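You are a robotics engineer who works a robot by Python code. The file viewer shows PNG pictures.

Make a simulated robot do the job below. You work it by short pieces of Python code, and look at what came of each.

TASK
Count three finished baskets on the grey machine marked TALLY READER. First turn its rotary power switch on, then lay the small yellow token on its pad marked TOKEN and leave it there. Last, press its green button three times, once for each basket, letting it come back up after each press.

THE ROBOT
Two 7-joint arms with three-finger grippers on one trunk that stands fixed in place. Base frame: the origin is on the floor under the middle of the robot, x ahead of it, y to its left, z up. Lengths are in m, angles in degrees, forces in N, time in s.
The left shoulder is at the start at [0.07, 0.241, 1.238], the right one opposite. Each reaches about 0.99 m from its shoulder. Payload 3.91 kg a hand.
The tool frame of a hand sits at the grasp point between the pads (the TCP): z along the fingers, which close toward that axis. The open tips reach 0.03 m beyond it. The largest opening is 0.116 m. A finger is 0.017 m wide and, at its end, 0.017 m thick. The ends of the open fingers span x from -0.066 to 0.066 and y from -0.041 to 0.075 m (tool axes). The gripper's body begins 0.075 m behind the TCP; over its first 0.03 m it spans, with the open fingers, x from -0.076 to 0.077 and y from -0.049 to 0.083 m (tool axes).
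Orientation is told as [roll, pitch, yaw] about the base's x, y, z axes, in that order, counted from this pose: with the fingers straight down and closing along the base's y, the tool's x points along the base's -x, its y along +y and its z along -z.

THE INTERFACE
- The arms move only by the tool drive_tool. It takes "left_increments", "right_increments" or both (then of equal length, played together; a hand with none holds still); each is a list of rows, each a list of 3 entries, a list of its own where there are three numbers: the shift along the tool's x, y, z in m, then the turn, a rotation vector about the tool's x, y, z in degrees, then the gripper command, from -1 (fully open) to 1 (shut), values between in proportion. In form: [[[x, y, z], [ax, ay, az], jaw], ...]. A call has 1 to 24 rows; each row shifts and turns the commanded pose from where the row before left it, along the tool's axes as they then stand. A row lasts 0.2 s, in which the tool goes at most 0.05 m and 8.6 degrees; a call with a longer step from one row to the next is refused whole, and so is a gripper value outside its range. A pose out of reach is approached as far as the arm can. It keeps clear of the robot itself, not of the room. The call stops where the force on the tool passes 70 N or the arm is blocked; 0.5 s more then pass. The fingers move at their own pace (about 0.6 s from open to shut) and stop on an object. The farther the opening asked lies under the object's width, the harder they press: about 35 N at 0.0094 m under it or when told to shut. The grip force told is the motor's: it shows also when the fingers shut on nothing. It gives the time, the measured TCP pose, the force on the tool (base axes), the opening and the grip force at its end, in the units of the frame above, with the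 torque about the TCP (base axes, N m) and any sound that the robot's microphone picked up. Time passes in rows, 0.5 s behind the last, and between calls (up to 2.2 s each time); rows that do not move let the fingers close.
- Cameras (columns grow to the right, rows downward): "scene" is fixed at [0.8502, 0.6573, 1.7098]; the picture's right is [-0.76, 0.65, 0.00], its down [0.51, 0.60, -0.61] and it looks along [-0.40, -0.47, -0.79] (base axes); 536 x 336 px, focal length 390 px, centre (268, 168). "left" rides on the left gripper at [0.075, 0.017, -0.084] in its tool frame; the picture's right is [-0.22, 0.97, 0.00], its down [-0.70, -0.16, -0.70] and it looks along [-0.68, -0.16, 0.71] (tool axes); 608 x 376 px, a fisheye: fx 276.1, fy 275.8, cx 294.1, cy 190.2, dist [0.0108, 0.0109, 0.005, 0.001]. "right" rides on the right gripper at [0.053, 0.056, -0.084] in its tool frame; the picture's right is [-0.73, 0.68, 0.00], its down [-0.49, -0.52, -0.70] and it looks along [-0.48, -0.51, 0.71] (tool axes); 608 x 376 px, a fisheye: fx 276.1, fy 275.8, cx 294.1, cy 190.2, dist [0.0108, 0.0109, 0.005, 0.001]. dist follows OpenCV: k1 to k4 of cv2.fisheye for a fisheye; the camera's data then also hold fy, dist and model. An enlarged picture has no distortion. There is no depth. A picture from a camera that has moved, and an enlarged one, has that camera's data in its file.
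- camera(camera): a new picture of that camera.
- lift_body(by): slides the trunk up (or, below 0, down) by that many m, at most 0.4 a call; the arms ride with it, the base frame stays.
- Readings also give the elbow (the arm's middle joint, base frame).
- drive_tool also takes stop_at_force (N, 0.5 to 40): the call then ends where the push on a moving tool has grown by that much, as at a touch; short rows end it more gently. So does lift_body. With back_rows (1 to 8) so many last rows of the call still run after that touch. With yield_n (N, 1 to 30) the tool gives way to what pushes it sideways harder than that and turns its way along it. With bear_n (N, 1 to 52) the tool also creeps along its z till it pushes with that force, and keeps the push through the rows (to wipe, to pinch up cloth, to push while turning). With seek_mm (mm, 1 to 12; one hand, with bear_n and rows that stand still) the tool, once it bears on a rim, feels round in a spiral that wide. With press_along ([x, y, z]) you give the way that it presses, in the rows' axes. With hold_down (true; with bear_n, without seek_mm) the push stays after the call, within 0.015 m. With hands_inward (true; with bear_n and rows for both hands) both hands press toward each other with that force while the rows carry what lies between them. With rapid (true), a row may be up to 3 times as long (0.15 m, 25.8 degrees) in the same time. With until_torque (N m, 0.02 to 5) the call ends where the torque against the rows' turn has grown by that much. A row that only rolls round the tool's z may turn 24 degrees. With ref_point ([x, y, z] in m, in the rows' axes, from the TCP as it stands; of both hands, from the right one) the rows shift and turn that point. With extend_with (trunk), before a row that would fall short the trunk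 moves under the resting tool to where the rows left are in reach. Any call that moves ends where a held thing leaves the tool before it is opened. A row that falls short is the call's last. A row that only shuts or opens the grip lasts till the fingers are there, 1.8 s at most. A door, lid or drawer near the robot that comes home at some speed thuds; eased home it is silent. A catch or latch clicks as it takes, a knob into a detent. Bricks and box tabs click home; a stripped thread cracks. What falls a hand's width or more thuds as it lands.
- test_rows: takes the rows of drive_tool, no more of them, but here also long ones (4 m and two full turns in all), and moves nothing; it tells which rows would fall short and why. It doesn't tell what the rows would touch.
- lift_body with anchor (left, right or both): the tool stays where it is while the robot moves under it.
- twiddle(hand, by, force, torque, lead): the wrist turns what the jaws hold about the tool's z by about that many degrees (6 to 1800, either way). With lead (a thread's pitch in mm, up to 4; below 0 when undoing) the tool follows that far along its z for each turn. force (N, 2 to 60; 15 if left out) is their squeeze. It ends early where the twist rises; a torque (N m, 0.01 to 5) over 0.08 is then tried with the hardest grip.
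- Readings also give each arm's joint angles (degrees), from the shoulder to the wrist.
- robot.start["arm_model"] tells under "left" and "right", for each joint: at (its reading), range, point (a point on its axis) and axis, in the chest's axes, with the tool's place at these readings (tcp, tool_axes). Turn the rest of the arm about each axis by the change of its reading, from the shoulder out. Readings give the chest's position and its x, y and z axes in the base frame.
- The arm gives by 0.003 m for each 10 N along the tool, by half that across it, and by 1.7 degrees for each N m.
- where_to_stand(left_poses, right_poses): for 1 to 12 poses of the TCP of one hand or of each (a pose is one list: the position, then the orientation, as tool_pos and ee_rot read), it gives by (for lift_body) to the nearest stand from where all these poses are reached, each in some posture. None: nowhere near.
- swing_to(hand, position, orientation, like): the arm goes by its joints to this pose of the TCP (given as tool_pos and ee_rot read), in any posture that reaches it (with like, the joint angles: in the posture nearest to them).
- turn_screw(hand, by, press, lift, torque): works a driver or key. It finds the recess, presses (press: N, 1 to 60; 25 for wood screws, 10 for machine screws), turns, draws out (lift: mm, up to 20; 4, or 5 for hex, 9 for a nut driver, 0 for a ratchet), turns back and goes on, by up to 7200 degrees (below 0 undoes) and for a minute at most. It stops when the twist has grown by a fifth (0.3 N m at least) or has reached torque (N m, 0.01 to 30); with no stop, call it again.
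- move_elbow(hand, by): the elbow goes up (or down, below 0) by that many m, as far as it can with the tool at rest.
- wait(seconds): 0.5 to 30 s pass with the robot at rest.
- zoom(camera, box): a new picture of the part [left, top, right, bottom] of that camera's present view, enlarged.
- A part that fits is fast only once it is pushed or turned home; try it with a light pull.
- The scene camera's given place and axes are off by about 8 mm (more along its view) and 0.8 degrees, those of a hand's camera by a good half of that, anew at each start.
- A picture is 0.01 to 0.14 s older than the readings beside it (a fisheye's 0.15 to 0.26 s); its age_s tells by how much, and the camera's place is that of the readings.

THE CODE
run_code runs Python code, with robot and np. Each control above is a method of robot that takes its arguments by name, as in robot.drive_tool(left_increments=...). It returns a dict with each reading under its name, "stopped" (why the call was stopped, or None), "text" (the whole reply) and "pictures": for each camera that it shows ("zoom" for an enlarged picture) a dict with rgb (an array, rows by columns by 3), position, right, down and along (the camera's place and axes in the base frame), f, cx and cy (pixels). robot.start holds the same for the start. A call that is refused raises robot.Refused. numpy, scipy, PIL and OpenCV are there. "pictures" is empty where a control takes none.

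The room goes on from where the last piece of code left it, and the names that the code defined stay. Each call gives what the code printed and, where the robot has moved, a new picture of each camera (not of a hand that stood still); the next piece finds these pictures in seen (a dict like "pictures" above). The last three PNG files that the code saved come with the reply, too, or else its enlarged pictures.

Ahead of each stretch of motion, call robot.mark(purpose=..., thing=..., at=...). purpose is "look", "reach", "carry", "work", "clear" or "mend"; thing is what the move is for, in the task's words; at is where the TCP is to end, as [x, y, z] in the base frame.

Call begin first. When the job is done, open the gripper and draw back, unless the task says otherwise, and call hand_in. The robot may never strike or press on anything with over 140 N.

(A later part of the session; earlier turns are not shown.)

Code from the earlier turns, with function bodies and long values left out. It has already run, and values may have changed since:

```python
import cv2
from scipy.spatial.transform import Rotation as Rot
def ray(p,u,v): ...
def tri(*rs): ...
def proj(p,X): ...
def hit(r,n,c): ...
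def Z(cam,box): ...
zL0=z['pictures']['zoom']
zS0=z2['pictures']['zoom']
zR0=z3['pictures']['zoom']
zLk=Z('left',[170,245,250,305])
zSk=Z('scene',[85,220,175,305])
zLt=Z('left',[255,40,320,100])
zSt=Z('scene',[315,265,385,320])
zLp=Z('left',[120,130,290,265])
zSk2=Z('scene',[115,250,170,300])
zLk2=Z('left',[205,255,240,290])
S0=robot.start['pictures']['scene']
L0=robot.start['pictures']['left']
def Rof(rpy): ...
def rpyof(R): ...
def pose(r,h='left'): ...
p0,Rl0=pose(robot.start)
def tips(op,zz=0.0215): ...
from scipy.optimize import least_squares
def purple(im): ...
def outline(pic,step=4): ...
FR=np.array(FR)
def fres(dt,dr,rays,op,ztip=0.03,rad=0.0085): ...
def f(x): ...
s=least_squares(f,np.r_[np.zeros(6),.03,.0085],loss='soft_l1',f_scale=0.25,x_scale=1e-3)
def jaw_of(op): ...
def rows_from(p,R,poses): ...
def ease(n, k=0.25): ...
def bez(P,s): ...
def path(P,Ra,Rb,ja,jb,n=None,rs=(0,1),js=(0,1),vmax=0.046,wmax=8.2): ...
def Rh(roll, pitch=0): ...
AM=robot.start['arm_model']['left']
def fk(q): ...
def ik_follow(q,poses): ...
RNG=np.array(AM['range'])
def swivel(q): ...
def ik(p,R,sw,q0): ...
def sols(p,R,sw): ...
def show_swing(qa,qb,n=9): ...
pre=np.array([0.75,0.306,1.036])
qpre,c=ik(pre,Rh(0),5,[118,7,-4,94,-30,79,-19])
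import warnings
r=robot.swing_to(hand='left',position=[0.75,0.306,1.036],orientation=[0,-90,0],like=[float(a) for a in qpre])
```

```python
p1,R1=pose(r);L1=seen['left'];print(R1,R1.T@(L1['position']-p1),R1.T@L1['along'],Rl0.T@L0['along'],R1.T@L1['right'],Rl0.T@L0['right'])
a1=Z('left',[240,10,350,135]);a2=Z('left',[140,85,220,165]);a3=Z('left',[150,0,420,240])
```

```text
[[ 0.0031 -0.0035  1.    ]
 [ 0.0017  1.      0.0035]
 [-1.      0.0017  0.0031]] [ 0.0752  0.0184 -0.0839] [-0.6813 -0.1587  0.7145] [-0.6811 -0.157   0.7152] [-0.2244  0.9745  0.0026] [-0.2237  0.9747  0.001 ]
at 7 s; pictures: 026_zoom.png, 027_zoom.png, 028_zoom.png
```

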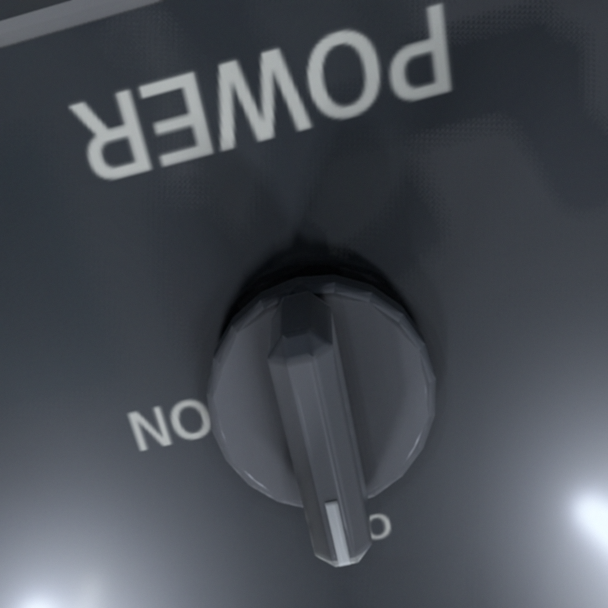

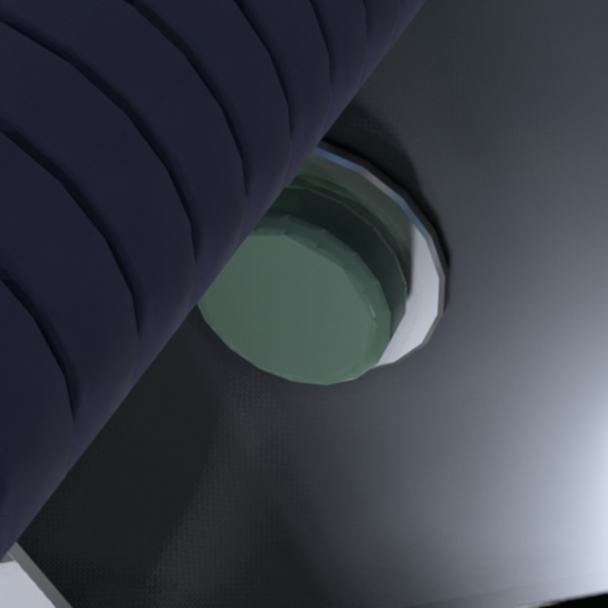

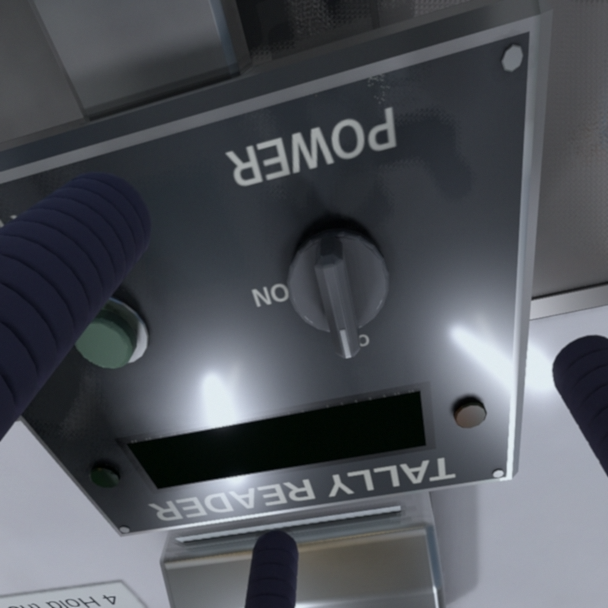

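```python
# views: picture -> (camera name, tool rotation or None, pose id)
VIEW={}
def reg(pics,cam,R,pid):
    for p in pics: VIEW[id(p)]=(cam,R,pid)
reg([zL0,zLk,zLk2,zLt,zLp,L0],'L',Rl0,0);reg([a1,a2,a3,L1],'L',R1,1)
reg([zS0,zSk,zSk2,zSt,S0],'S',np.eye(3),None);reg([zR0],'R',np.eye(3),None)
OBS={'Lay':[(zLp,373,240),(zS0,432,208),(zR0,471,292)],
'here':[(zLp,190,271),(zS0,365,124),(zR0,307,402)],
'N':[(zLp,262,361),(zS0,294,171),(zR0,325,456)],
'T':[(zLp,427,335),(zS0,358,262),(zR0,468,373)],
'tok0':[(zLt,297,327),(zSt,260,162)],
'btn':[(zLk,149,313),(zSk,208,83),(zR0,455,529),(a2,290,306)],
'pP':[(zLk2,467,165),(a1,435,6)],'pR':[(zLk2,277,184),(a1,72,104),(zR0,499,470)],
'pN':[(zLk2,220,361),(a1,150,428),(zR0,545,502)],'pO':[(zLk2,337,455),(a1,380,527)],
'mark_in':[(zLk2,282,313),(a1,332,502)],'mark_out':[(zLk2,275,358),(a1,343,563),(zSk2,302,137)],
'lamp':[(zL0,177,358),(a3,104,475)],'screw':[(zL0,131,440),(a3,124,530)],'pR2':[(zL0,178,406),(a3,150,505)],
'tcorner':[(zS0,437,1),(zR0,118,354)]}
e0=fres(s.x[:3],s.x[3:6],FR,0.116,s.x[6],s.x[7]) if hasattr(s,'x') else None
FRg=FR[(np.abs(e0)<0.0012)][::3]
def cray(x,p,u,v):
    cam,R,pid=VIEW[id(p)];o,d=ray(p,u,v);k={'L':0,'S':6,'R':12}[cam]
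    o=o+R@x[k:k+3];d=Rot.from_rotvec(R@x[k+3:k+6]).apply(d)
    if pid is not None:
        e=x[20+6*pid:26+6*pid];o=o+e[:3];d=Rot.from_rotvec(e[3:]).apply(d)
    return o,d
camT=np.array([0.075,0.017,-0.084])
def BA(npose,extra=None):
    names=list(OBS);nb=20+6*npose
    X0=np.concatenate([tri(*[ray(*a) for a in OBS[n]])[0] for n in names])
    def f(x):
        X=dict(zip(names,x[nb:].reshape(-1,3)));res=[]
        for n in names:
            for a in OBS[n]:
                o,d=cray(x,*a);w=X[n]-o
                res.append(np.cross(w,d)/(np.linalg.norm(w)*(0.003 if a[0] is zR0 else 0.0012)))
        res.append(fres(x[:3],x[3:6],FRg,0.116,x[18],x[19])/0.0004/6)
        res+= [x[:3]/.003,x[3:6]/np.radians(.3),x[6:9]/.006,x[9:12]/np.radians(.5),x[12:15]/.003,x[15:18]/np.radians(.35),[(x[18]-.03)/.001,(x[19]-.0085)/.0005]]
        for i in range(npose): res+=[x[20+6*i:23+6*i]/.0005,x[23+6*i:26+6*i]/np.radians(.06)]
        zz=np.array([X[n][2] for n in('Lay','here','N','T')]);res.append((zz-zz.mean())/.0003)
        return np.concatenate(res)
    so=least_squares(f,np.r_[np.zeros(18),.03,.0085,np.zeros(6*npose),X0],loss='soft_l1',x_scale=1e-3,max_nfev=40)
    x=so.x;X=dict(zip(names,x[nb:].reshape(-1,3)))
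    print('cost',so.cost,'L',x[:3],np.degrees(x[3:6]),'S',x[6:9],np.degrees(x[9:12]),'fing',x[18:20])
    for n in names: print(n,X[n],[round(float(np.linalg.norm(np.cross(X[n]-o,d)))*1000,1) for o,d in [cray(x,*a) for a in OBS[n]]])
    return x,X
xb,XB=BA(2)
```

```text
cost 17.87705556418053 L [0.0027 0.0009 0.0003] [ 0.2794  0.0885 -0.1878] S [-0.0038 -0.005  -0.0118] [0.1563 0.1819 0.2191] fing [0.0291 0.0082]
Lay [0.6895 0.3305 0.8908] [0.3, 0.6, 1.1]
here [0.6882 0.1907 0.8908] [0.3, 0.3, 1.7]
N [0.7884 0.1901 0.8909] [0.8, 1.4, 0.3]
T [0.7887 0.3295 0.8908] [0.1, 0.3, 1.0]
tok0 [0.5103 0.5312 0.8596] [0.2, 1.0]
btn [0.8447 0.2103 1.0354] [0.6, 0.2, 1.5, 0.1]
pP [0.8572 0.3375 0.9856] [0.1, 0.0]
pR [0.8555 0.283  0.985 ] [0.4, 0.0, 1.5]
pN [0.8576 0.278  1.0357] [0.6, 0.1, 3.9]
pO [0.857  0.3158 1.0644] [0.3, 0.0]
mark_in [0.8266 0.3104 1.0413] [0.4, 0.0]
mark_out [0.8273 0.31   1.0531] [0.5, 0.0, 0.2]
lamp [0.8552 0.16   1.113 ] [1.5, 0.2]
screw [0.8566 0.1448 1.161 ] [0.5, 0.1]
pR2 [0.8566 0.172  1.1429] [0.6, 0.1]
tcorner [0.4814 0.055  0.8376] [0.9, 1.0]
at 7 s; pictures: none, as the robot has not moved
```

```python
def H(p,u,v,n,c): return hit(cray(xb,p,u,v),n,c)
def circ(P):
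    P=np.array(P)[:,1:];A=np.c_[2*P,np.ones(len(P))];c=np.linalg.lstsq(A,(P**2).sum(1),rcond=None)[0];return c[:2],np.sqrt(c[2]+c[:2]@c[:2])
for X in (0.851,0.853):
  print('disc',X,circ([H(a1,u,v,[1,0,0],X) for u,v in [(208,395),(215,440),(240,478),(270,498),(400,477),(425,440),(436,385),(420,338),(228,335)]]))
print('bar silhouette at x=.830')
for u,v in [(268,360),(333,346),(316,557),(371,544),(288,358),(315,352),(335,567),(358,563)]:
    print(u,v,H(a1,u,v,[1,0,0],0.830),H(a1,u,v,[1,0,0],0.827))
print('bar root',[H(a1,u,v,[1,0,0],0.851) for u,v in [(272,312),(282,294),(318,291),(331,300)]])
print('btn',circ([H(a2,u,v,[1,0,0],0.8455) for u,v in [(200,305),(225,345),(280,376),(325,384),(365,372),(390,340),(385,300),(340,245),(285,220)]]))
print('ring',circ([H(a2,u,v,[1,0,0],0.854) for u,v in [(325,147),(390,185),(430,235),(445,275),(441,315),(425,342),(392,362)]]))
```

```text
disc 0.851 (array([0.3101, 1.0357]), np.float64(0.019807623021447764))
disc 0.853 (array([0.31  , 1.0366]), np.float64(0.020022455777337255))
bar silhouette at x=.830
268 360 [0.83   0.3054 1.0184] [0.827  0.3058 1.0173]
333 346 [0.83   0.3153 1.0186] [0.827  0.3155 1.0175]
316 557 [0.83   0.3054 1.0525] [0.827  0.3057 1.0508]
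371 544 [0.83   0.315  1.0522] [0.827  0.3152 1.0504]
288 358 [0.83   0.3084 1.0188] [0.827  0.3087 1.0177]
315 352 [0.83   0.3125 1.0188] [0.827  0.3128 1.0177]
335 567 [0.83   0.3082 1.0551] [0.827  0.3085 1.0534]
358 563 [0.83   0.3122 1.0553] [0.827  0.3124 1.0535]
bar root [array([0.851 , 0.3055, 1.0188]), array([0.851 , 0.3077, 1.0164]), array([0.851 , 0.3135, 1.0173]), array([0.851 , 0.3153, 1.0191])]
btn (array([0.2101, 1.0356]), np.float64(0.011574422411681533))
ring (array([0.2111, 1.0343]), np.float64(0.01576964062488082))
at 7 s; pictures: none, as the robot has not moved
```

```python
def tcp_cam(pic,R,pid=None):
    e=xb[20+6*pid:23+6*pid] if pid is not None else 0
    return pic['position']+e-R@camT
pc=tcp_cam(L1,R1,1);print('tcp by camera',pc,'read',p1)
KN=np.array([0.818,0.3103,1.0356])
goal=KN-Rh(0)@np.array([0,0.0045,0])
d=goal-pc;print('shift',d)
ps=[]
for s_,op in zip([.14,.38,.62,.82,.95,1.0],[.095,.07,.048,.04,.036,.032]):
    ps.append((pc+d*np.array([s_,min(1,s_*1.6),min(1,s_*1.6)]),Rh(0),jaw_of(op)))
ps+= [(goal,Rh(0),jaw_of(.022)),(goal,Rh(0),jaw_of(.011)),(goal,Rh(0),jaw_of(.011))]
rows=rows_from(pc,Rh(0),ps)
r=robot.drive_tool(left_increments=rows)
print(r['text'])
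```

```text
tcp by camera [0.7502 0.307  1.0363] read [0.7501 0.3057 1.0365]
shift [ 0.0678 -0.0012 -0.0007]
t: 9.7
left_tool_pos: [0.8172, 0.3057, 1.0332]
left_ee_rot: [171.1, -89.9, -171.0]
left_ft_force: [0.3, -0.4, 0.9]
left_mean force: [0.45, 0.13, 0.41]
left_torque: [0.02, -0.1, -0.03]
left_opening: 0.0183
left_grip_force: 26.9
left_joint angles: [118.5, 10.3, 0.2, 95.5, -32.3, 79.6, -24.0]
left_elbow: [0.4071, 0.3045, 1.381]
right_tool_pos: [0.4343, -0.0272, 1.1924]
right_ee_rot: [0.0, 0.0, -0.1]
right_ft_force: [0.4, 0.4, -0.1]
right_mean force: [0.1, 0.11, -0.08]
right_torque: [-0.02, 0.02, -0.03]
right_opening: 0.1162
right_grip_force: 0.0
right_joint angles: [132.8, 30.6, 73.9, 116.5, 96.0, 98.0, -131.9]
right_elbow: [0.3235, -0.4011, 1.4567]
left joints allow a turn about the tool's z of: [100.0, -290.0]
trunk travel left (down, up): [-0.775, 0.065]
chest position: [0.0045, -0.0007, 1.2364]
chest axes: [[1.0, 0.0, -0.0042], [0.0, 1.0, -0.0003], [0.0042, 0.0003, 1.0]]
at 10 s; pictures: scene, left
```

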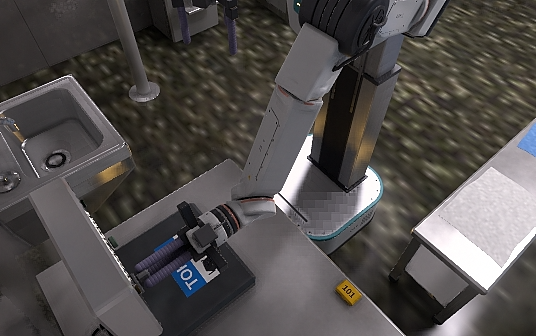

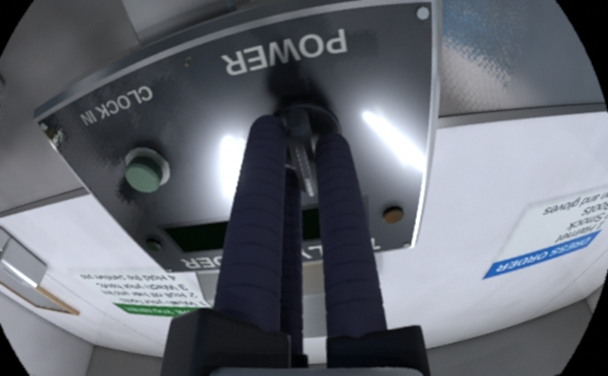

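```python
p2,R2=pose(r);L2=seen['left']
print(tcp_cam(L2,R2),p2)
b1=Z('left',[230,30,370,220]);b2=Z('left',[110,130,190,210]);b3=Z('left',[200,0,440,260])
```

```text
[0.8173 0.3056 1.0341] [0.8172 0.3057 1.0332]
at 10 s; pictures: 031_zoom.png, 032_zoom.png, 033_zoom.png
```

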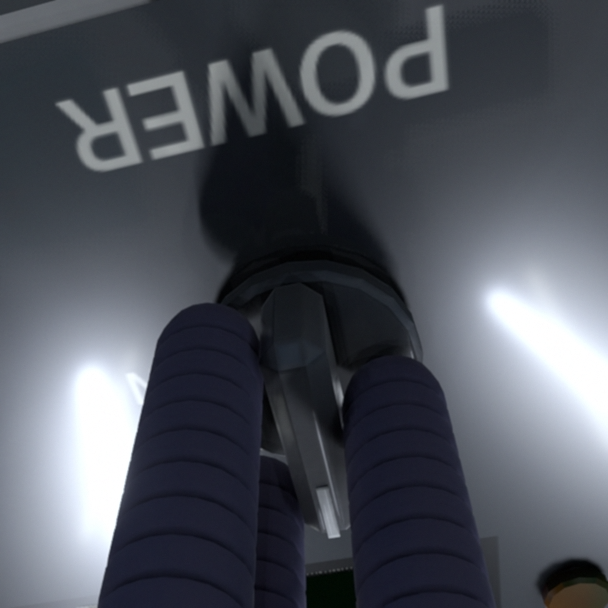

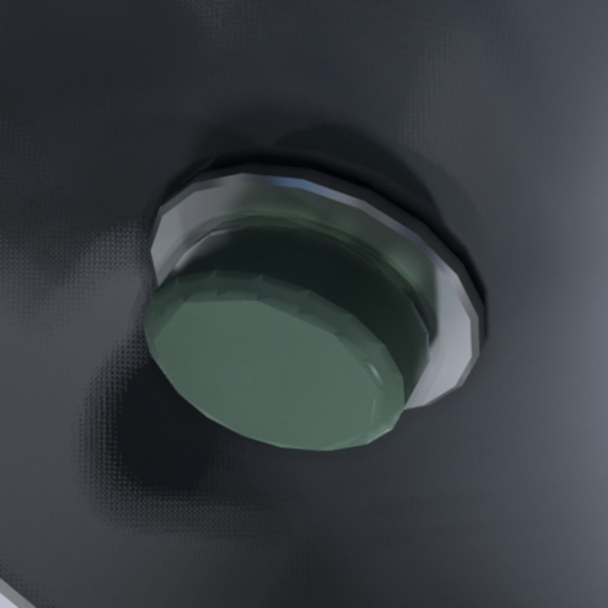

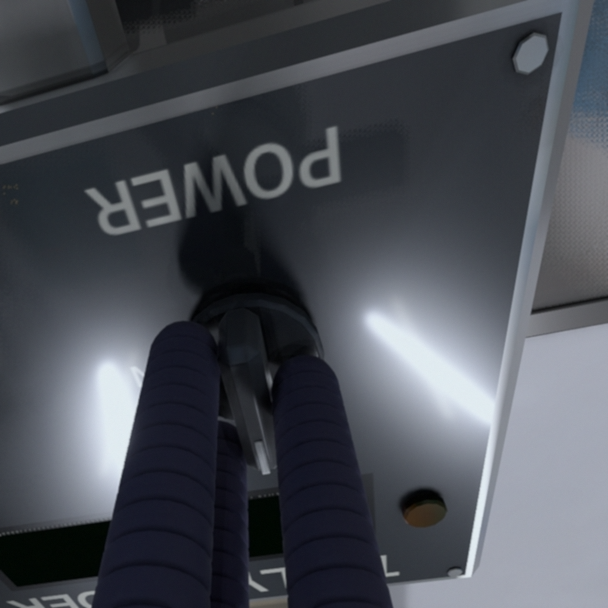

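```python
reg([b1,b2,b3,L2],'L',R2,2)
OBS['pP'].append((b1,434,7));OBS['pR'].append((b1,60,102));OBS['mark_in'].append((b1,322,487));OBS['mark_out'].append((b1,334,537));OBS['btn'].append((b2,267,373))
OBS['screw2']=[(a3,513,57),(b3,531,53)];OBS['screw3']=[(a3,498,474),(b3,455,573)]
xb,XB=BA(3)
print('disc',circ([H(a1,u,v,[1,0,0],0.852) for u,v in [(208,395),(215,440),(240,478),(270,498),(400,477),(425,440),(436,385),(420,338),(228,335)]]))
pc2=tcp_cam(L2,R2,2);print(pc2,xb[20:38])
kc=circ([H(a1,u,v,[1,0,0],0.852) for u,v in [(208,395),(215,440),(240,478),(270,498),(400,477),(425,440),(436,385),(420,338),(228,335)]])[0]
print('axis in tool',R2.T@(np.r_[0.84,kc]-pc2))
```

```text
cost 22.404222540060633 L [ 0.0027  0.0007 -0.0003] [ 0.1998  0.1447 -0.2146] S [-0.004  -0.0047 -0.012 ] [0.1596 0.1337 0.1949] fing [0.0288 0.0082]
Lay [0.6898 0.3308 0.8901] [0.3, 0.6, 1.1]
here [0.6884 0.1909 0.8901] [0.3, 0.3, 1.7]
N [0.7886 0.1903 0.8902] [0.8, 1.5, 0.3]
T [0.789  0.3297 0.8902] [0.1, 0.4, 1.0]
tok0 [0.5105 0.5316 0.8586] [0.2, 1.0]
btn [0.8448 0.2101 1.0345] [1.1, 0.2, 1.8, 0.2, 0.2]
pP [0.8581 0.3376 0.9848] [0.1, 0.1, 0.0]
pR [0.8565 0.2832 0.9843] [0.4, 0.2, 1.8, 0.1]
pN [0.8581 0.278  1.0351] [0.6, 0.1, 3.8]
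pO [0.8575 0.316  1.0639] [0.3, 0.0]
mark_in [0.8276 0.3104 1.041 ] [0.6, 0.2, 0.1]
mark_out [0.8274 0.3102 1.0525] [0.4, 0.2, 0.2, 0.1]
lamp [0.8556 0.1599 1.1124] [1.4, 0.2]
screw [0.857  0.1447 1.1605] [0.6, 0.1]
pR2 [0.857  0.172  1.1424] [0.5, 0.1]
tcorner [0.4814 0.0552 0.8366] [1.0, 1.0]
screw2 [0.8581 0.3762 0.981 ] [0.1, 0.1]
screw3 [0.8575 0.3753 1.1619] [0.1, 0.1]
disc (array([0.3102, 1.0354]), np.float64(0.01994188624279698))
[0.8171 0.3056 1.0347] [ 0.0001  0.0002  0.0001  0.0001 -0.0002  0.0001  0.0001 -0.0001 -0.0007
  0.0002  0.0002 -0.0002 -0.0002 -0.0001  0.0005 -0.0002 -0.0001  0.0001]
axis in tool [-0.0007  0.0046  0.0229]
at 10 s; pictures: none, as the robot has not moved
```

```python
robot.mark(purpose='work',thing='rotary power switch',at=[0.818,0.310,1.031])
st=np.diff(np.r_[0,ease(13,0.2)])*90;print(st)
rows=[[[0,0,0],[0,0,float(a)],jaw_of(.011)] for a in st]
r=robot.drive_tool(left_increments=rows,ref_point=[-0.0004,0.0045,0],until_torque=0.8)
print(r['text'])
```

```text
[2.602  5.3157 8.0294 8.3008 8.3008 8.3008 8.3008 8.3008 8.3008 8.3008
 8.0294 5.3157 2.602 ]
t: 13.2
left_tool_pos: [0.8178, 0.3091, 1.0301]
left_ee_rot: [89.7, 0.0, -90.0]
left_ft_force: [-2.8, -1.8, -2.7]
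left_torque: [-0.04, 0.07, -0.15]
left_opening: 0.0183
left_grip_force: 27.1
left_joint angles: [114.0, -12.1, -20.5, 95.3, -21.1, 81.4, -90.6]
left_elbow: [0.4161, 0.1764, 1.3624]
right_tool_pos: [0.434, -0.0276, 1.1928]
right_ee_rot: [0.0, 0.1, -0.1]
right_ft_force: [-0.3, 0.4, 0.3]
right_torque: [-0.02, -0.01, -0.06]
right_opening: 0.1162
right_grip_force: 0.0
right_joint angles: [132.8, 30.6, 73.9, 116.7, 95.9, 97.9, -131.7]
right_elbow: [0.3221, -0.4015, 1.4594]
left joints allow a turn about the tool's z of: [40.0, -360.0]
trunk travel left (down, up): [-0.775, 0.065]
chest position: [0.0076, 0.0002, 1.2375]
chest axes: [[1.0, 0.0, -0.0051], [0.0, 1.0, -0.0002], [0.0051, 0.0002, 1.0]]
heard: click
at 13 s; pictures: scene, left
```

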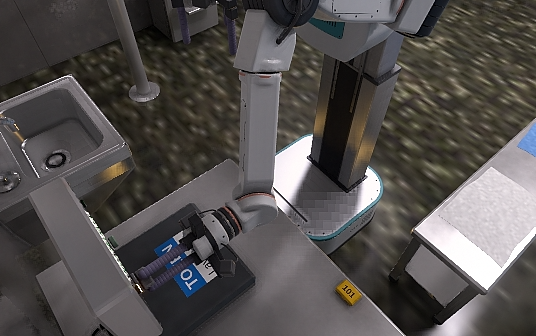

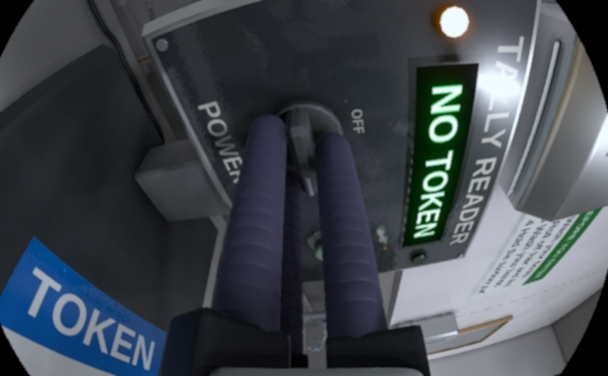

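```python
robot.mark(purpose='clear',thing='rotary power switch',at=[0.745,0.309,1.04])
rows=[[[0,0,0],[0,0,0],jaw_of(.036)],[[0,0,-.003],[0,0,0],jaw_of(.05)],[[0,0,-.017],[0,0,0],jaw_of(.065)],[[0,.004,-.028],[0,0,0],jaw_of(.076)],[[0,.005,-.022],[0,0,0],jaw_of(.076)]]
r=robot.drive_tool(left_increments=rows)
print(r['text'])
qn=r['left_joint angles'];print(swivel(qn))
TK=np.array([0.5105,0.5316,0.8586])
for yaw in (-60,0):
  for sw in (0,15):
    qt,c=ik(np.array([TK[0],TK[1],0.95]),Rof([0,0,yaw]),sw,[131,26,-21,98,8,-32,-25+yaw]);print(yaw,sw,qt,c)
qt,c=ik(np.array([TK[0],TK[1],0.95]),Rof([0,0,-60]),5,[131,26,-21,98,8,-32,-85]);show_swing(qn,qt)
```

```text
t: 16.0
left_tool_pos: [0.7476, 0.3121, 1.0394]
left_ee_rot: [89.8, -0.1, -89.9]
left_ft_force: [0.0, 0.2, 0.8]
left_torque: [-0.01, -0.02, -0.01]
left_opening: 0.0754
left_grip_force: 0.0
left_joint angles: [120.0, -9.8, -16.6, 109.1, -27.8, 92.9, -98.5]
left_elbow: [0.4054, 0.1846, 1.3952]
right_tool_pos: [0.4336, -0.0277, 1.1931]
right_ee_rot: [0.0, 0.0, -0.1]
right_ft_force: [-0.2, 1.0, 0.6]
right_torque: [-0.01, 0.01, 0.0]
right_opening: 0.1162
right_grip_force: 0.0
right_joint angles: [132.7, 30.6, 73.8, 116.6, 95.9, 97.8, -131.7]
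right_elbow: [0.3208, -0.4014, 1.4598]
left joints allow a turn about the tool's z of: [30.0, -340.0]
trunk travel left (down, up): [-0.775, 0.065]
chest position: [0.0047, -0.0004, 1.2391]
chest axes: [[1.0, 0.0, -0.0042], [0.0, 1.0, -0.0001], [0.0042, 0.0001, 1.0]]
-21.009049387946007
-60 0 [140.8487  22.6512 -25.3268 101.6475  10.2106 -39.5219 -83.2695] 3.4854464152367383e-26
-60 15 [145.8746  33.6828 -18.5413 101.6523 -14.5202 -42.4945 -63.2611] 1.0947103992852221e-24
0 0 [140.8474  22.6492 -25.3239 101.647   10.2105 -39.5224 -23.2658] 7.502090254874799e-26
0 15 [145.8725  33.6809 -18.5378 101.6518 -14.5201 -42.4949  -3.2577] 1.2706620020910461e-24
0.0 [0.7435 0.3102 1.0409] z-axis [ 1. -0.  0.] low 0.991 maxx 0.774 elbow [0.4  0.19 1.39]
0.12 [0.7488 0.36   1.0267] z-axis [ 0.98  0.1  -0.16] low 0.979 maxx 0.791 elbow [0.4  0.22 1.41]
0.25 [0.7416 0.4101 1.0107] z-axis [ 0.92  0.19 -0.33] low 0.958 maxx 0.795 elbow [0.39 0.25 1.43]
0.38 [0.722  0.4558 0.9937] z-axis [ 0.82  0.27 -0.5 ] low 0.938 maxx 0.785 elbow [0.38 0.28 1.44]
0.5 [0.6914 0.4932 0.977 ] z-axis [ 0.69  0.31 -0.65] low 0.921 maxx 0.76 elbow [0.36 0.3  1.46]
0.62 [0.652  0.5196 0.9623] z-axis [ 0.53  0.3  -0.79] low 0.909 maxx 0.724 elbow [0.35 0.33 1.47]
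0.75 [0.6068 0.5339 0.9517] z-axis [ 0.35  0.24 -0.9 ] low 0.903 maxx 0.679 elbow [0.33 0.36 1.47]
0.88 [0.5589 0.5371 0.9471] z-axis [ 0.17  0.14 -0.98] low 0.907 maxx 0.629 elbow [0.31 0.39 1.48]
1.0 [0.5105 0.5316 0.95  ] z-axis [ 0.  0. -1.] low 0.92 maxx 0.584 elbow [0.29 0.42 1.48]
at 16 s; pictures: scene, left
```

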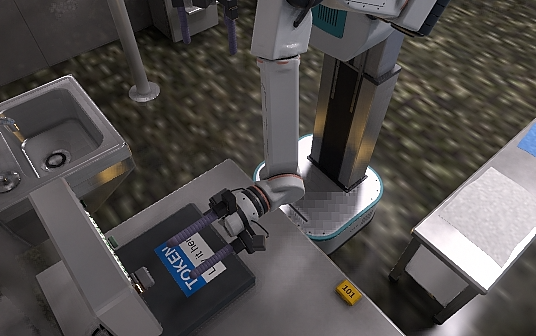

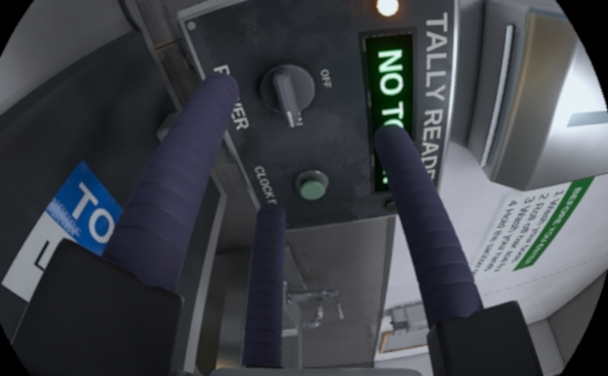

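```python
L3=seen['left'];p3,R3=pose(r)
c1=Z('left',[240,40,360,220])
robot.mark(purpose='reach',thing='small yellow token',at=[0.5105,0.530,0.872])
qt,c=ik(np.array([TK[0],TK[1]-.002,0.945]),Rof([0,0,-60]),3,qt)
r=robot.swing_to(hand='left',position=[float(TK[0]),float(TK[1]-.002),0.945],orientation=[0,0,-60],like=[float(a) for a in qt])
print(r['text'])
```

```text
t: 22.2
left_tool_pos: [0.5097, 0.5291, 0.9444]
left_ee_rot: [-0.1, -0.2, -60.2]
left_ft_force: [0.0, 0.1, -0.6]
left_torque: [0.03, 0.01, -0.01]
left_opening: 0.0754
left_grip_force: 0.1
left_joint angles: [142.7, 25.9, -23.3, 102.5, 2.1, -38.8, -77.7]
left_elbow: [0.2915, 0.4134, 1.4777]
right_tool_pos: [0.4333, -0.027, 1.1924]
right_ee_rot: [-0.1, 0.1, -0.1]
right_ft_force: [0.4, 0.0, 0.4]
right_torque: [-0.01, 0.01, 0.03]
right_opening: 0.1162
right_grip_force: 0.0
right_joint angles: [132.8, 30.6, 73.9, 116.5, 95.9, 98.0, -132.0]
right_elbow: [0.3219, -0.4009, 1.4568]
trunk travel left (down, up): [-0.775, 0.065]
chest position: [0.0046, 0.0025, 1.2376]
chest axes: [[1.0, 0.0, -0.0038], [0.0, 1.0, -0.0012], [0.0038, 0.0012, 1.0]]
at 22 s; pictures: scene, left, 038_zoom.png
```

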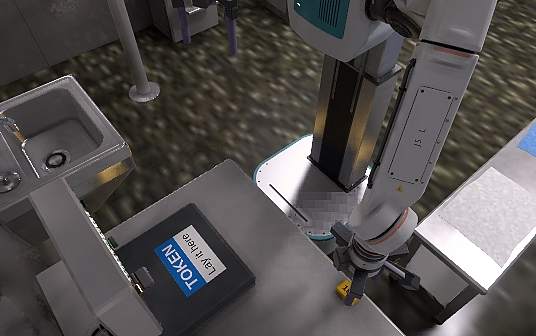

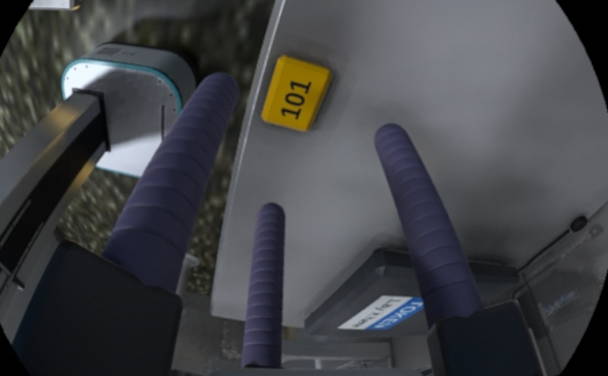

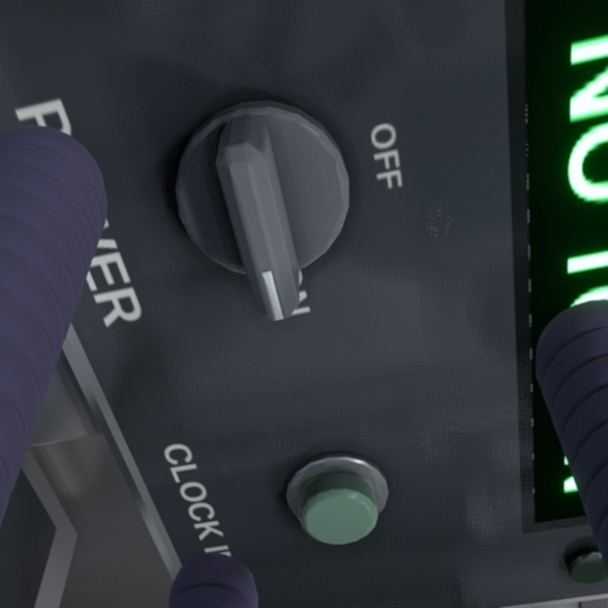

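```python
L4=seen['left'];p4,R4=pose(r)
d1=Z('left',[245,42,350,147]);d2=Z('left',[290,230,450,345])
```

```text
at 22 s; pictures: 041_zoom.png, 042_zoom.png
```

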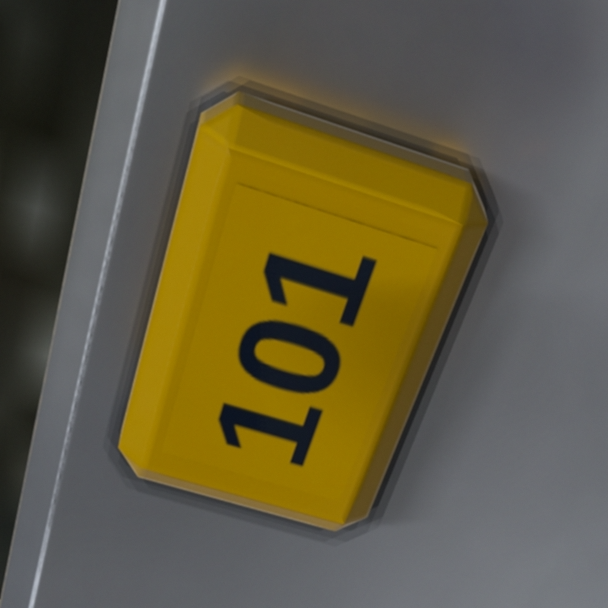

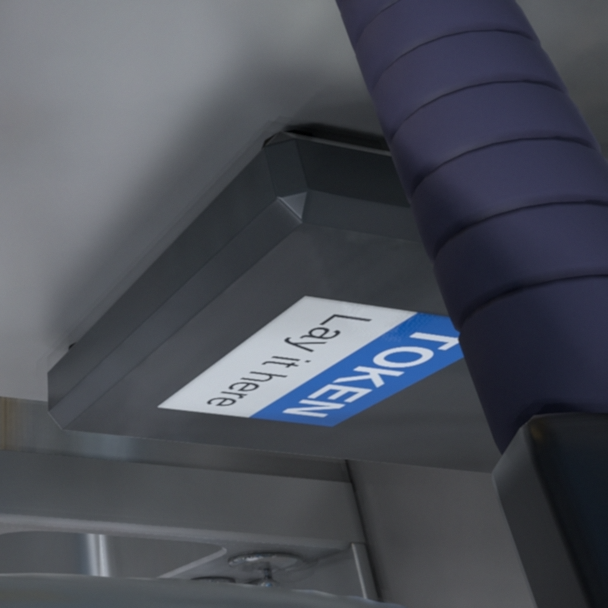

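```python
reg([c1,L3],'L',R3,3);reg([d1,d2,L4],'L',R4,4)
OBS['tok0'].append((d1,290,357));OBS['Lay'].append((d2,305,296));OBS['here'].append((d2,158,406));OBS['N'].append((d2,331,427))
OBS['btn'].append((c1,339,520));OBS['pO'].append((c1,384,138));OBS['pR'].append((c1,106,325))
OBS['tk_a']=[(d1,376,260),(zLt,378,346)];OBS['tk_b']=[(d1,303,465),(zLt,233,376)]
xb,XB=BA(5)
zt=XB['tok0'][2]
print('top face')
for u,v in [(233,150),(462,224),(345,523),(140,472)]: print(H(d1,u,v,[0,0,1],zt))
print('upper side verts')
for u,v in [(200,122),(228,136),(463,212),(487,222),(368,517),(335,530),(135,477),(119,445)]: print(H(d1,u,v,[0,0,1],zt-.003))
print('lower side verts at various z')
for zz in (zt-.013,zt-.015,zt-.017,zt-.019): print(zz,[H(d1,u,v,[0,0,1],zz) for u,v in [(239,93),(472,181),(201,112)]])
print('left start view lower verts')
for zz in (zt-.013,zt-.015,zt-.017,zt-.019): print(zz,[H(zLt,u,v,[0,0,1],zz) for u,v in [(168,241),(388,189),(410,205)]])
print('tri lower verts',tri(cray(xb,d1,239,93),cray(xb,zLt,410,205)),tri(cray(xb,d1,472,181),cray(xb,zSt,278,250)))
print(tcp_cam(L4,R4,4),p4)
```

```text
cost 28.821617875000968 L [0.0028 0.0007 0.0007] [ 0.286   0.1215 -0.2408] S [-0.0035 -0.0057 -0.0109] [0.2713 0.2992 0.452 ] fing [0.0295 0.0082]
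Lay [0.6894 0.3301 0.8899] [0.2, 0.7, 1.2, 0.2]
here [0.6889 0.1907 0.8897] [0.1, 0.7, 2.0, 0.6]
N [0.7885 0.1899 0.8899] [1.1, 1.1, 0.5, 0.2]
T [0.7888 0.3295 0.8899] [0.2, 0.5, 1.1]
tok0 [0.5094 0.531  0.8625] [0.3, 1.2, 0.1]
btn [0.845 0.21  1.034] [0.9, 0.6, 1.9, 0.2, 0.2, 0.2]
pP [0.8582 0.3371 0.9844] [0.3, 0.1, 0.0]
pR [0.8575 0.2827 0.984 ] [0.8, 0.3, 2.5, 0.1, 0.1]
pN [0.8584 0.2776 1.0346] [0.6, 0.1, 3.5]
pO [0.857  0.3154 1.0628] [1.0, 0.2, 0.3]
mark_in [0.8281 0.31   1.0404] [0.7, 0.2, 0.1]
mark_out [0.8278 0.3098 1.0518] [0.4, 0.2, 0.0, 0.1]
lamp [0.8561 0.1596 1.112 ] [1.5, 0.2]
screw [0.8575 0.1444 1.1601] [0.5, 0.1]
pR2 [0.8575 0.1717 1.142 ] [0.6, 0.1]
tcorner [0.4818 0.0542 0.8373] [1.2, 1.3]
screw2 [0.8585 0.3754 0.9806] [0.1, 0.1]
screw3 [0.8579 0.3747 1.161 ] [0.1, 0.1]
tk_a [0.5157 0.5456 0.8624] [0.0, 0.2]
tk_b [0.5157 0.5166 0.8619] [0.0, 0.2]
top face
[0.4959 0.5526 0.8625]
[0.5239 0.5527 0.8625]
[0.5239 0.5101 0.8625]
[0.495  0.5094 0.8625]
upper side verts
[0.4917 0.5534 0.8595]
[0.4951 0.5529 0.8595]
[0.5242 0.553  0.8595]
[0.5274 0.5528 0.8595]
[0.5274 0.5102 0.8595]
[0.5236 0.5068 0.8595]
[0.4946 0.5066 0.8595]
[0.4915 0.5108 0.8595]
lower side verts at various z
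0.8494973115426708 [array([0.4956, 0.5548, 0.8495]), array([0.5261, 0.5536, 0.8495]), array([0.4918, 0.5514, 0.8495])]
0.8474973115426708 [array([0.4957, 0.5542, 0.8475]), array([0.5265, 0.553 , 0.8475]), array([0.4919, 0.5507, 0.8475])]
0.8454973115426708 [array([0.4958, 0.5536, 0.8455]), array([0.527 , 0.5524, 0.8455]), array([0.4919, 0.5501, 0.8455])]
0.8434973115426708 [array([0.4959, 0.553 , 0.8435]), array([0.5274, 0.5518, 0.8435]), array([0.492 , 0.5495, 0.8435])]
left start view lower verts
0.8494973115426708 [array([0.4926, 0.5093, 0.8495]), array([0.4928, 0.5525, 0.8495]), array([0.4965, 0.556 , 0.8495])]
0.8474973115426708 [array([0.4932, 0.509 , 0.8475]), array([0.4934, 0.5524, 0.8475]), array([0.4971, 0.5559, 0.8475])]
0.8454973115426708 [array([0.4938, 0.5087, 0.8455]), array([0.494 , 0.5523, 0.8455]), array([0.4977, 0.5558, 0.8455])]
0.8434973115426708 [array([0.4943, 0.5084, 0.8435]), array([0.4946, 0.5522, 0.8435]), array([0.4983, 0.5557, 0.8435])]
tri lower verts (array([0.4953, 0.5562, 0.8539]), [0.0002, 0.0002]) (array([0.525 , 0.556 , 0.8549]), [0.0007, 0.0007])
[0.5096 0.5301 0.9445] [0.5097 0.5291 0.9444]
at 22 s; pictures: none, as the robot has not moved
```

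```python
pc=tcp_cam(L4,R4,4);Rt=Rof([0,0,-60.3])
goal=np.array([0.5094,0.5292,0.8812]);d=goal-pc
ps=[(pc+d*s_,Rt,jaw_of(op)) for s_,op in zip([.15,.42,.68,.87,.97,1.0,1,1,1],[.076,.073,.069,.065,.062,.058,.046,.036,.036])]
r=robot.drive_tool(left_increments=rows_from(pc,R4,ps))
print(r['text'])
```

```text
t: 24.9
left_tool_pos: [0.5108, 0.5283, 0.8826]
left_ee_rot: [0.0, 0.4, -60.2]
left_ft_force: [-0.4, 0.0, 1.2]
left_mean force: [-0.3, 0.3, 1.01]
left_torque: [0.01, 0.01, 0.01]
left_opening: 0.0428
left_grip_force: 21.1
left_joint angles: [134.2, 28.2, -20.1, 100.2, 0.0, -32.1, -78.7]
left_elbow: [0.3224, 0.4273, 1.44]
right_tool_pos: [0.4331, -0.0271, 1.1924]
right_ee_rot: [-0.1, 0.0, -0.1]
right_ft_force: [0.3, 0.9, 0.3]
right_mean force: [0.1, -0.19, 0.0]
right_torque: [0.03, -0.01, 0.0]
right_opening: 0.1162
right_grip_force: 0.0
right_joint angles: [132.7, 30.6, 73.9, 116.5, 95.9, 98.0, -132.0]
right_elbow: [0.3219, -0.4009, 1.4568]
left joints allow a turn about the tool's z of: [150.0, -290.0]
trunk travel left (down, up): [-0.775, 0.065]
chest position: [0.0044, 0.0024, 1.2376]
chest axes: [[1.0, 0.0, -0.0036], [0.0, 1.0, -0.0011], [0.0036, 0.0011, 1.0]]
at 25 s; pictures: scene, left
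```

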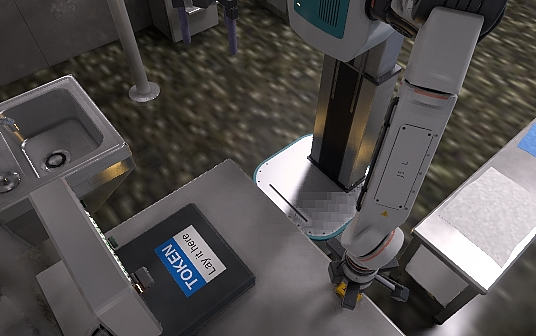

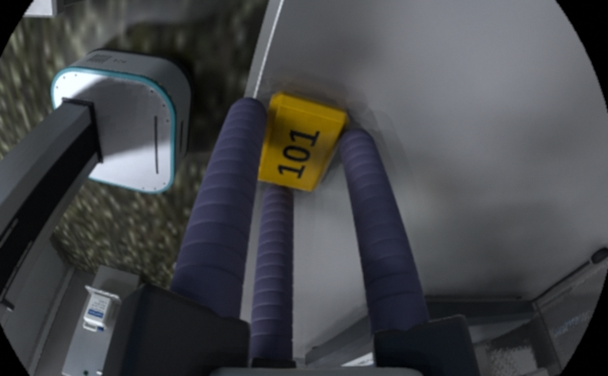

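```python
p5,R5=pose(r);L5=seen['left'];pc=(tcp_cam(L5,R5)+p5)/2;print(pc)
j=jaw_of(.036)
tgt=np.array([0.736,0.258,0.931])
ps=path([pc,pc+[0.003,-0.003,0.12],[0.70,0.30,1.01],tgt+[0,0,0.05],tgt],Rt,Rt,j,j,vmax=0.04)
rows=rows_from(pc,Rt,ps);print(len(rows));print(np.array([a[0] for a in ps]))
t=robot.test_rows(left_increments=rows)['text'];print(t)
if t.startswith('every row'):
    robot.mark(purpose='carry',thing='small yellow token',at=[0.736,0.258,0.922])
    r=robot.drive_tool(left_increments=rows);print(r['text'])
    if r['stopped'] is None and 0.039<r['left_opening']<0.046:
        r=robot.drive_tool(left_increments=[[[0,0,.004],[0,0,0],j],[[0,0,.003],[0,0,0],j],[[0,0,.002],[0,0,0],j],[[0,0,.0015],[0,0,0],j],[[0,0,.001],[0,0,0],j]],stop_at_force=3);print(r['text'])
```

```text
[0.5106 0.5285 0.8822]
19
[[0.511  0.528  0.8897]
 [0.5131 0.5255 0.902 ]
 [0.5185 0.519  0.9179]
 [0.5293 0.5062 0.9357]
 [0.5469 0.485  0.9535]
 [0.5688 0.4586 0.9677]
 [0.5928 0.4297 0.9778]
 [0.6174 0.4001 0.9842]
 [0.6414 0.3713 0.9874]
 [0.6637 0.3444 0.9876]
 [0.6837 0.3205 0.9853]
 [0.7006 0.3001 0.9806]
 [0.7143 0.2838 0.9738]
 [0.7245 0.2717 0.9653]
 [0.731  0.2639 0.9556]
 [0.7342 0.2601 0.9468]
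 [0.7355 0.2585 0.9395]
 [0.7359 0.2581 0.9342]
 [0.736  0.258  0.931 ]]
every row is in reach
t: 29.6
left_tool_pos: [0.737, 0.2583, 0.9306]
left_ee_rot: [0.1, 0.4, -60.2]
left_ft_force: [0.3, -0.1, 0.0]
left_torque: [-0.01, 0.0, 0.02]
left_opening: 0.0428
left_grip_force: 20.7
left_joint angles: [118.2, 0.0, -2.4, 68.2, 18.0, -58.3, -47.3]
left_elbow: [0.4119, 0.2435, 1.3837]
right_tool_pos: [0.4333, -0.0275, 1.1924]
right_ee_rot: [0.0, 0.0, -0.1]
right_ft_force: [0.1, -0.1, -0.4]
right_torque: [0.0, 0.01, -0.02]
right_opening: 0.1162
right_grip_force: 0.1
right_joint angles: [132.8, 30.6, 73.9, 116.6, 95.9, 97.9, -131.8]
right_elbow: [0.3219, -0.4009, 1.4568]
left joints allow a turn about the tool's z of: [160.0, -230.0]
trunk travel left (down, up): [-0.775, 0.065]
chest position: [0.0058, 0.0007, 1.2367]
chest axes: [[1.0, 0.0, -0.0045], [0.0, 1.0, -0.0001], [0.0045, 0.0001, 1.0]]
t: 31.0
left_tool_pos: [0.7352, 0.2586, 0.9229]
left_ee_rot: [0.1, 0.4, -60.2]
left_ft_force: [-0.3, 0.1, 0.5]
left_torque: [0.0, 0.0, -0.01]
left_opening: 0.0428
left_grip_force: 20.9
left_joint angles: [117.4, 0.1, -2.4, 68.0, 17.7, -57.6, -47.5]
left_elbow: [0.4134, 0.2395, 1.3801]
right_tool_pos: [0.4333, -0.0275, 1.1924]
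right_ee_rot: [0.0, 0.0, -0.1]
right_ft_force: [0.2, -0.3, 0.1]
right_torque: [-0.01, 0.02, 0.0]
right_opening: 0.1162
right_grip_force: 0.0
right_joint angles: [132.8, 30.6, 73.9, 116.6, 95.9, 97.9, -131.8]
right_elbow: [0.3219, -0.4009, 1.4568]
left joints allow a turn about the tool's z of: [160.0, -240.0]
trunk travel left (down, up): [-0.775, 0.065]
chest position: [0.0057, 0.0007, 1.2367]
chest axes: [[1.0, 0.0, -0.0045], [0.0, 1.0, -0.0001], [0.0045, 0.0001, 1.0]]
stopped in row 4 (left hand): the force on the tool changed by as much as was asked; the commanded pose now lies on the row's line, as far along as the tool got
at 31 s; pictures: scene, left
```

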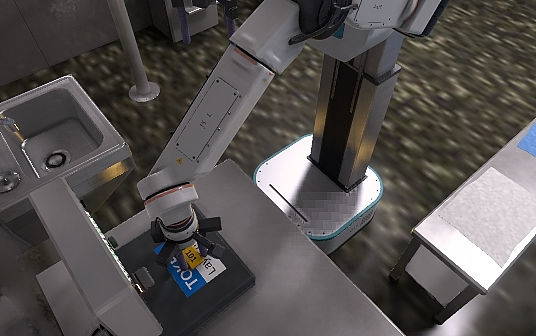

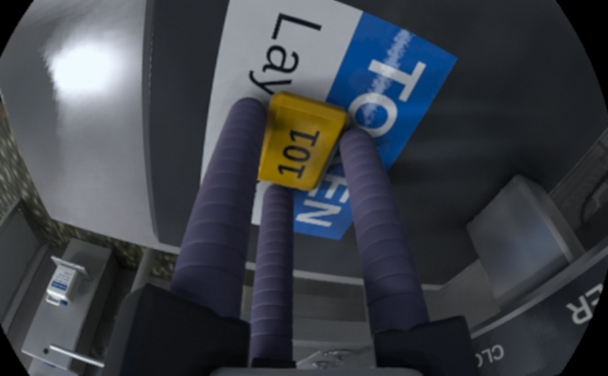

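```python
p6,R6=pose(r)
robot.mark(purpose='clear',thing='small yellow token',at=[0.70,0.25,1.01])
offs=[([0,0,0],.056),([0,0,.003],.064),([0,0,.018],.064),([-.003,-.001,.042],.064),([-.012,-.003,.064],.045),([-.024,-.006,.079],.02),([-.035,-.009,.087],0.0)]
ps=[(p6+np.array(o),R6,jaw_of(op)) for o,op in offs]
r=robot.drive_tool(left_increments=rows_from(p6,R6,ps));print(r['text'])
qn=r['left_joint angles']
BT=np.array([0.845,0.210,1.0343])
preb=BT-[0.03+0.03,0,0]
qb,c=ik(preb,Rh(45),0,[118,-3,2,100,-19,85,-70]);print(qb,c,rpyof(Rh(45)));show_swing(qn,qb)
```

```text
t: 33.5
left_tool_pos: [0.7007, 0.2492, 1.0082]
left_ee_rot: [0.1, 0.3, -60.2]
left_ft_force: [-0.1, -0.4, -0.6]
left_torque: [0.02, -0.02, 0.01]
left_opening: 0.0084
left_grip_force: 35.0
left_joint angles: [130.8, -0.5, -1.6, 79.7, 17.6, -59.5, -46.0]
left_elbow: [0.3708, 0.2404, 1.4547]
right_tool_pos: [0.4331, -0.0274, 1.1925]
right_ee_rot: [0.0, 0.0, -0.1]
right_ft_force: [-0.7, -0.4, -0.1]
right_torque: [-0.02, 0.0, 0.01]
right_opening: 0.1162
right_grip_force: 0.1
right_joint angles: [132.8, 30.6, 73.9, 116.6, 95.9, 97.9, -131.8]
right_elbow: [0.3219, -0.4009, 1.4568]
left joints allow a turn about the tool's z of: [170.0, -150.0]
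trunk travel left (down, up): [-0.775, 0.065]
chest position: [0.0054, 0.0007, 1.2367]
chest axes: [[1.0, 0.0, -0.0042], [0.0, 1.0, -0.0001], [0.0042, 0.0001, 1.0]]
[120.0034  -3.1423   1.7982 101.6458 -20.8367  85.161  -70.8743] 5.177949071438054e-26 [ 90. -45. -90.]
0.0 [0.6968 0.2492 1.0105] z-axis [ 0.  0. -1.] low 0.98 maxx 0.77 elbow [0.37 0.24 1.45]
0.12 [0.7289 0.2436 0.9851] z-axis [ 0.2   0.   -0.98] low 0.942 maxx 0.797 elbow [0.38 0.24 1.45]
0.25 [0.7584 0.2387 0.9696] z-axis [ 0.39  0.01 -0.92] low 0.915 maxx 0.828 elbow [0.38 0.23 1.44]
0.38 [0.7831 0.2333 0.9637] z-axis [ 0.56  0.   -0.83] low 0.9 maxx 0.851 elbow [0.39 0.23 1.43]
0.5 [0.8013 0.227  0.9667] z-axis [ 0.72 -0.   -0.7 ] low 0.895 maxx 0.866 elbow [0.39 0.23 1.43]
0.62 [0.8112 0.22   0.9773] z-axis [ 0.84 -0.01 -0.54] low 0.901 maxx 0.87 elbow [0.4  0.23 1.42]
0.75 [0.8119 0.2137 0.9935] z-axis [ 0.93 -0.02 -0.36] low 0.915 maxx 0.862 elbow [0.4  0.22 1.41]
0.88 [0.803  0.2097 1.0134] z-axis [ 0.98 -0.02 -0.18] low 0.936 maxx 0.844 elbow [0.4  0.22 1.4 ]
1.0 [0.785  0.21   1.0343] z-axis [1. 0. 0.] low 0.959 maxx 0.815 elbow [0.41 0.22 1.39]
at 34 s; pictures: scene, left
```

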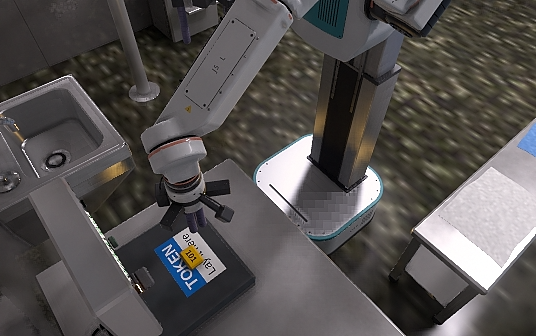

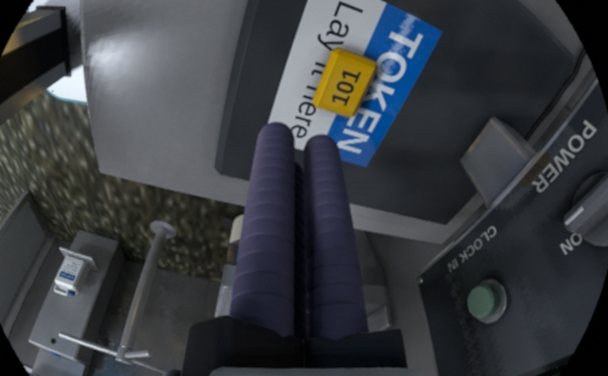

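```python
def show_swing2(qa,qb,n=9):
    for s in np.linspace(0,1,n):
        q=np.array(qa)*(1-s)+np.array(qb)*s;a,A,P=fk(q)
        t=np.array([a+A@v for v in tips(0.0084)])
        body=np.array([a+A@np.array([.1*np.cos(h),.1*np.sin(h),zz]) for h in np.linspace(0,6.28,16) for zz in(-.075,-.11)])
        print(round(s,2),a,'tips low',round(t[:,2].min()-.0085,3),'maxx',round(t[:,0].max()+.0085,3),'| body low',round(body[:,2].min(),3),'maxx',round(body[:,0].max(),3))
preb=np.array([0.75,0.210,1.036])
qb,c=ik(preb,Rh(45),0,qb);print(qb,c);show_swing2(qn,qb)
```

```text
[122.1822  -3.3085   2.0654 108.3207 -22.8989  90.9351 -72.8972] 2.1073313741677436e-23
0.0 [0.6968 0.2492 1.0105] tips low 0.98 maxx 0.716 | body low 1.085 maxx 0.797
0.12 [0.7257 0.2434 0.9836] tips low 0.952 maxx 0.749 | body low 1.038 maxx 0.809
0.25 [0.7516 0.2383 0.9671] tips low 0.934 maxx 0.778 | body low 0.998 maxx 0.814
0.38 [0.7724 0.2326 0.9608] tips low 0.928 maxx 0.802 | body low 0.967 maxx 0.812
0.5 [0.7862 0.2257 0.9639] tips low 0.932 maxx 0.818 | body low 0.945 maxx 0.801
0.62 [0.7914 0.2182 0.9751] tips low 0.945 maxx 0.824 | body low 0.931 maxx 0.782
0.75 [0.7871 0.2117 0.9924] tips low 0.965 maxx 0.819 | body low 0.926 maxx 0.753
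0.88 [0.7731 0.2082 1.0136] tips low 0.989 maxx 0.805 | body low 0.929 maxx 0.717
1.0 [0.75  0.21  1.036] tips low 1.015 maxx 0.78 | body low 0.936 maxx 0.675
at 34 s; pictures: none, as the robot has not moved
```

```python
robot.mark(purpose='reach',thing='green button',at=[0.805,0.210,1.0345])
r=robot.swing_to(hand='left',position=[0.75,0.210,1.036],orientation=[90,-45,-90],like=[float(a) for a in qb])
print(r['text'])
```

```text
t: 40.1
left_tool_pos: [0.7508, 0.2105, 1.0355]
left_ee_rot: [89.8, -45.1, -89.9]
left_ft_force: [0.0, -0.1, -0.3]
left_torque: [0.0, 0.02, 0.0]
left_opening: 0.0084
left_grip_force: 34.5
left_joint angles: [122.6, -5.0, 0.9, 109.1, -22.3, 91.4, -71.4]
left_elbow: [0.3971, 0.2084, 1.4094]
right_tool_pos: [0.4333, -0.0277, 1.1923]
right_ee_rot: [0.0, 0.1, -0.1]
right_ft_force: [-0.2, 0.9, 0.5]
right_torque: [0.01, 0.01, 0.04]
right_opening: 0.1162
right_grip_force: 0.1
right_joint angles: [132.6, 30.6, 73.8, 116.6, 95.9, 97.8, -131.7]
right_elbow: [0.3213, -0.4037, 1.4576]
trunk travel left (down, up): [-0.775, 0.065]
chest position: [0.0049, 0.0001, 1.2377]
chest axes: [[1.0, 0.0, -0.0041], [0.0, 1.0, 0.0001], [0.0041, -0.0001, 1.0]]
at 40 s; pictures: scene, left
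```

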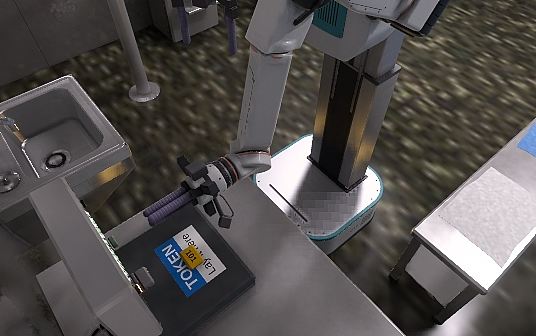

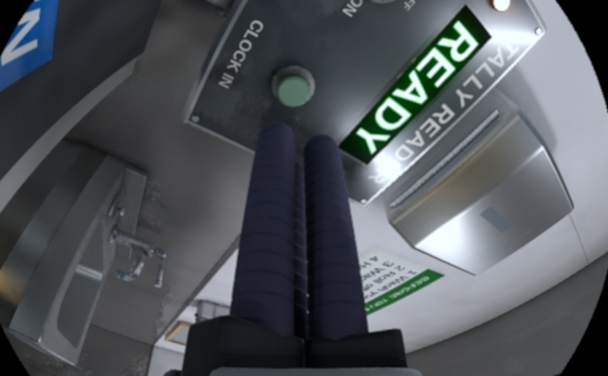

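```python
L7=seen['left'];p7,R7=pose(r)
e1=Z('left',[255,55,335,135]);reg([e1,L7],'L',R7,None)
im=cv2.GaussianBlur(e1['rgb'].astype(np.float32),(0,0),1.5)
m=((im[...,1]-im[...,0]>22)&(im[...,1]>95)).astype(np.uint8)
n,lab,st_,cen=cv2.connectedComponentsWithStats(m);k=1+np.argmax(st_[1:,4]);print(cen[k],st_[k])
pc=tcp_cam(L7,R7);print(pc,p7)
print(H(e1,*cen[k],[1,0,0],0.845))
```

```text
[299.0725 294.5903] [  193   194   213   206 34607]
[0.7494 0.2108 1.0363] [0.7508 0.2105 1.0355]
[0.845  0.2107 1.0348]
at 42 s; pictures: 053_zoom.png
```

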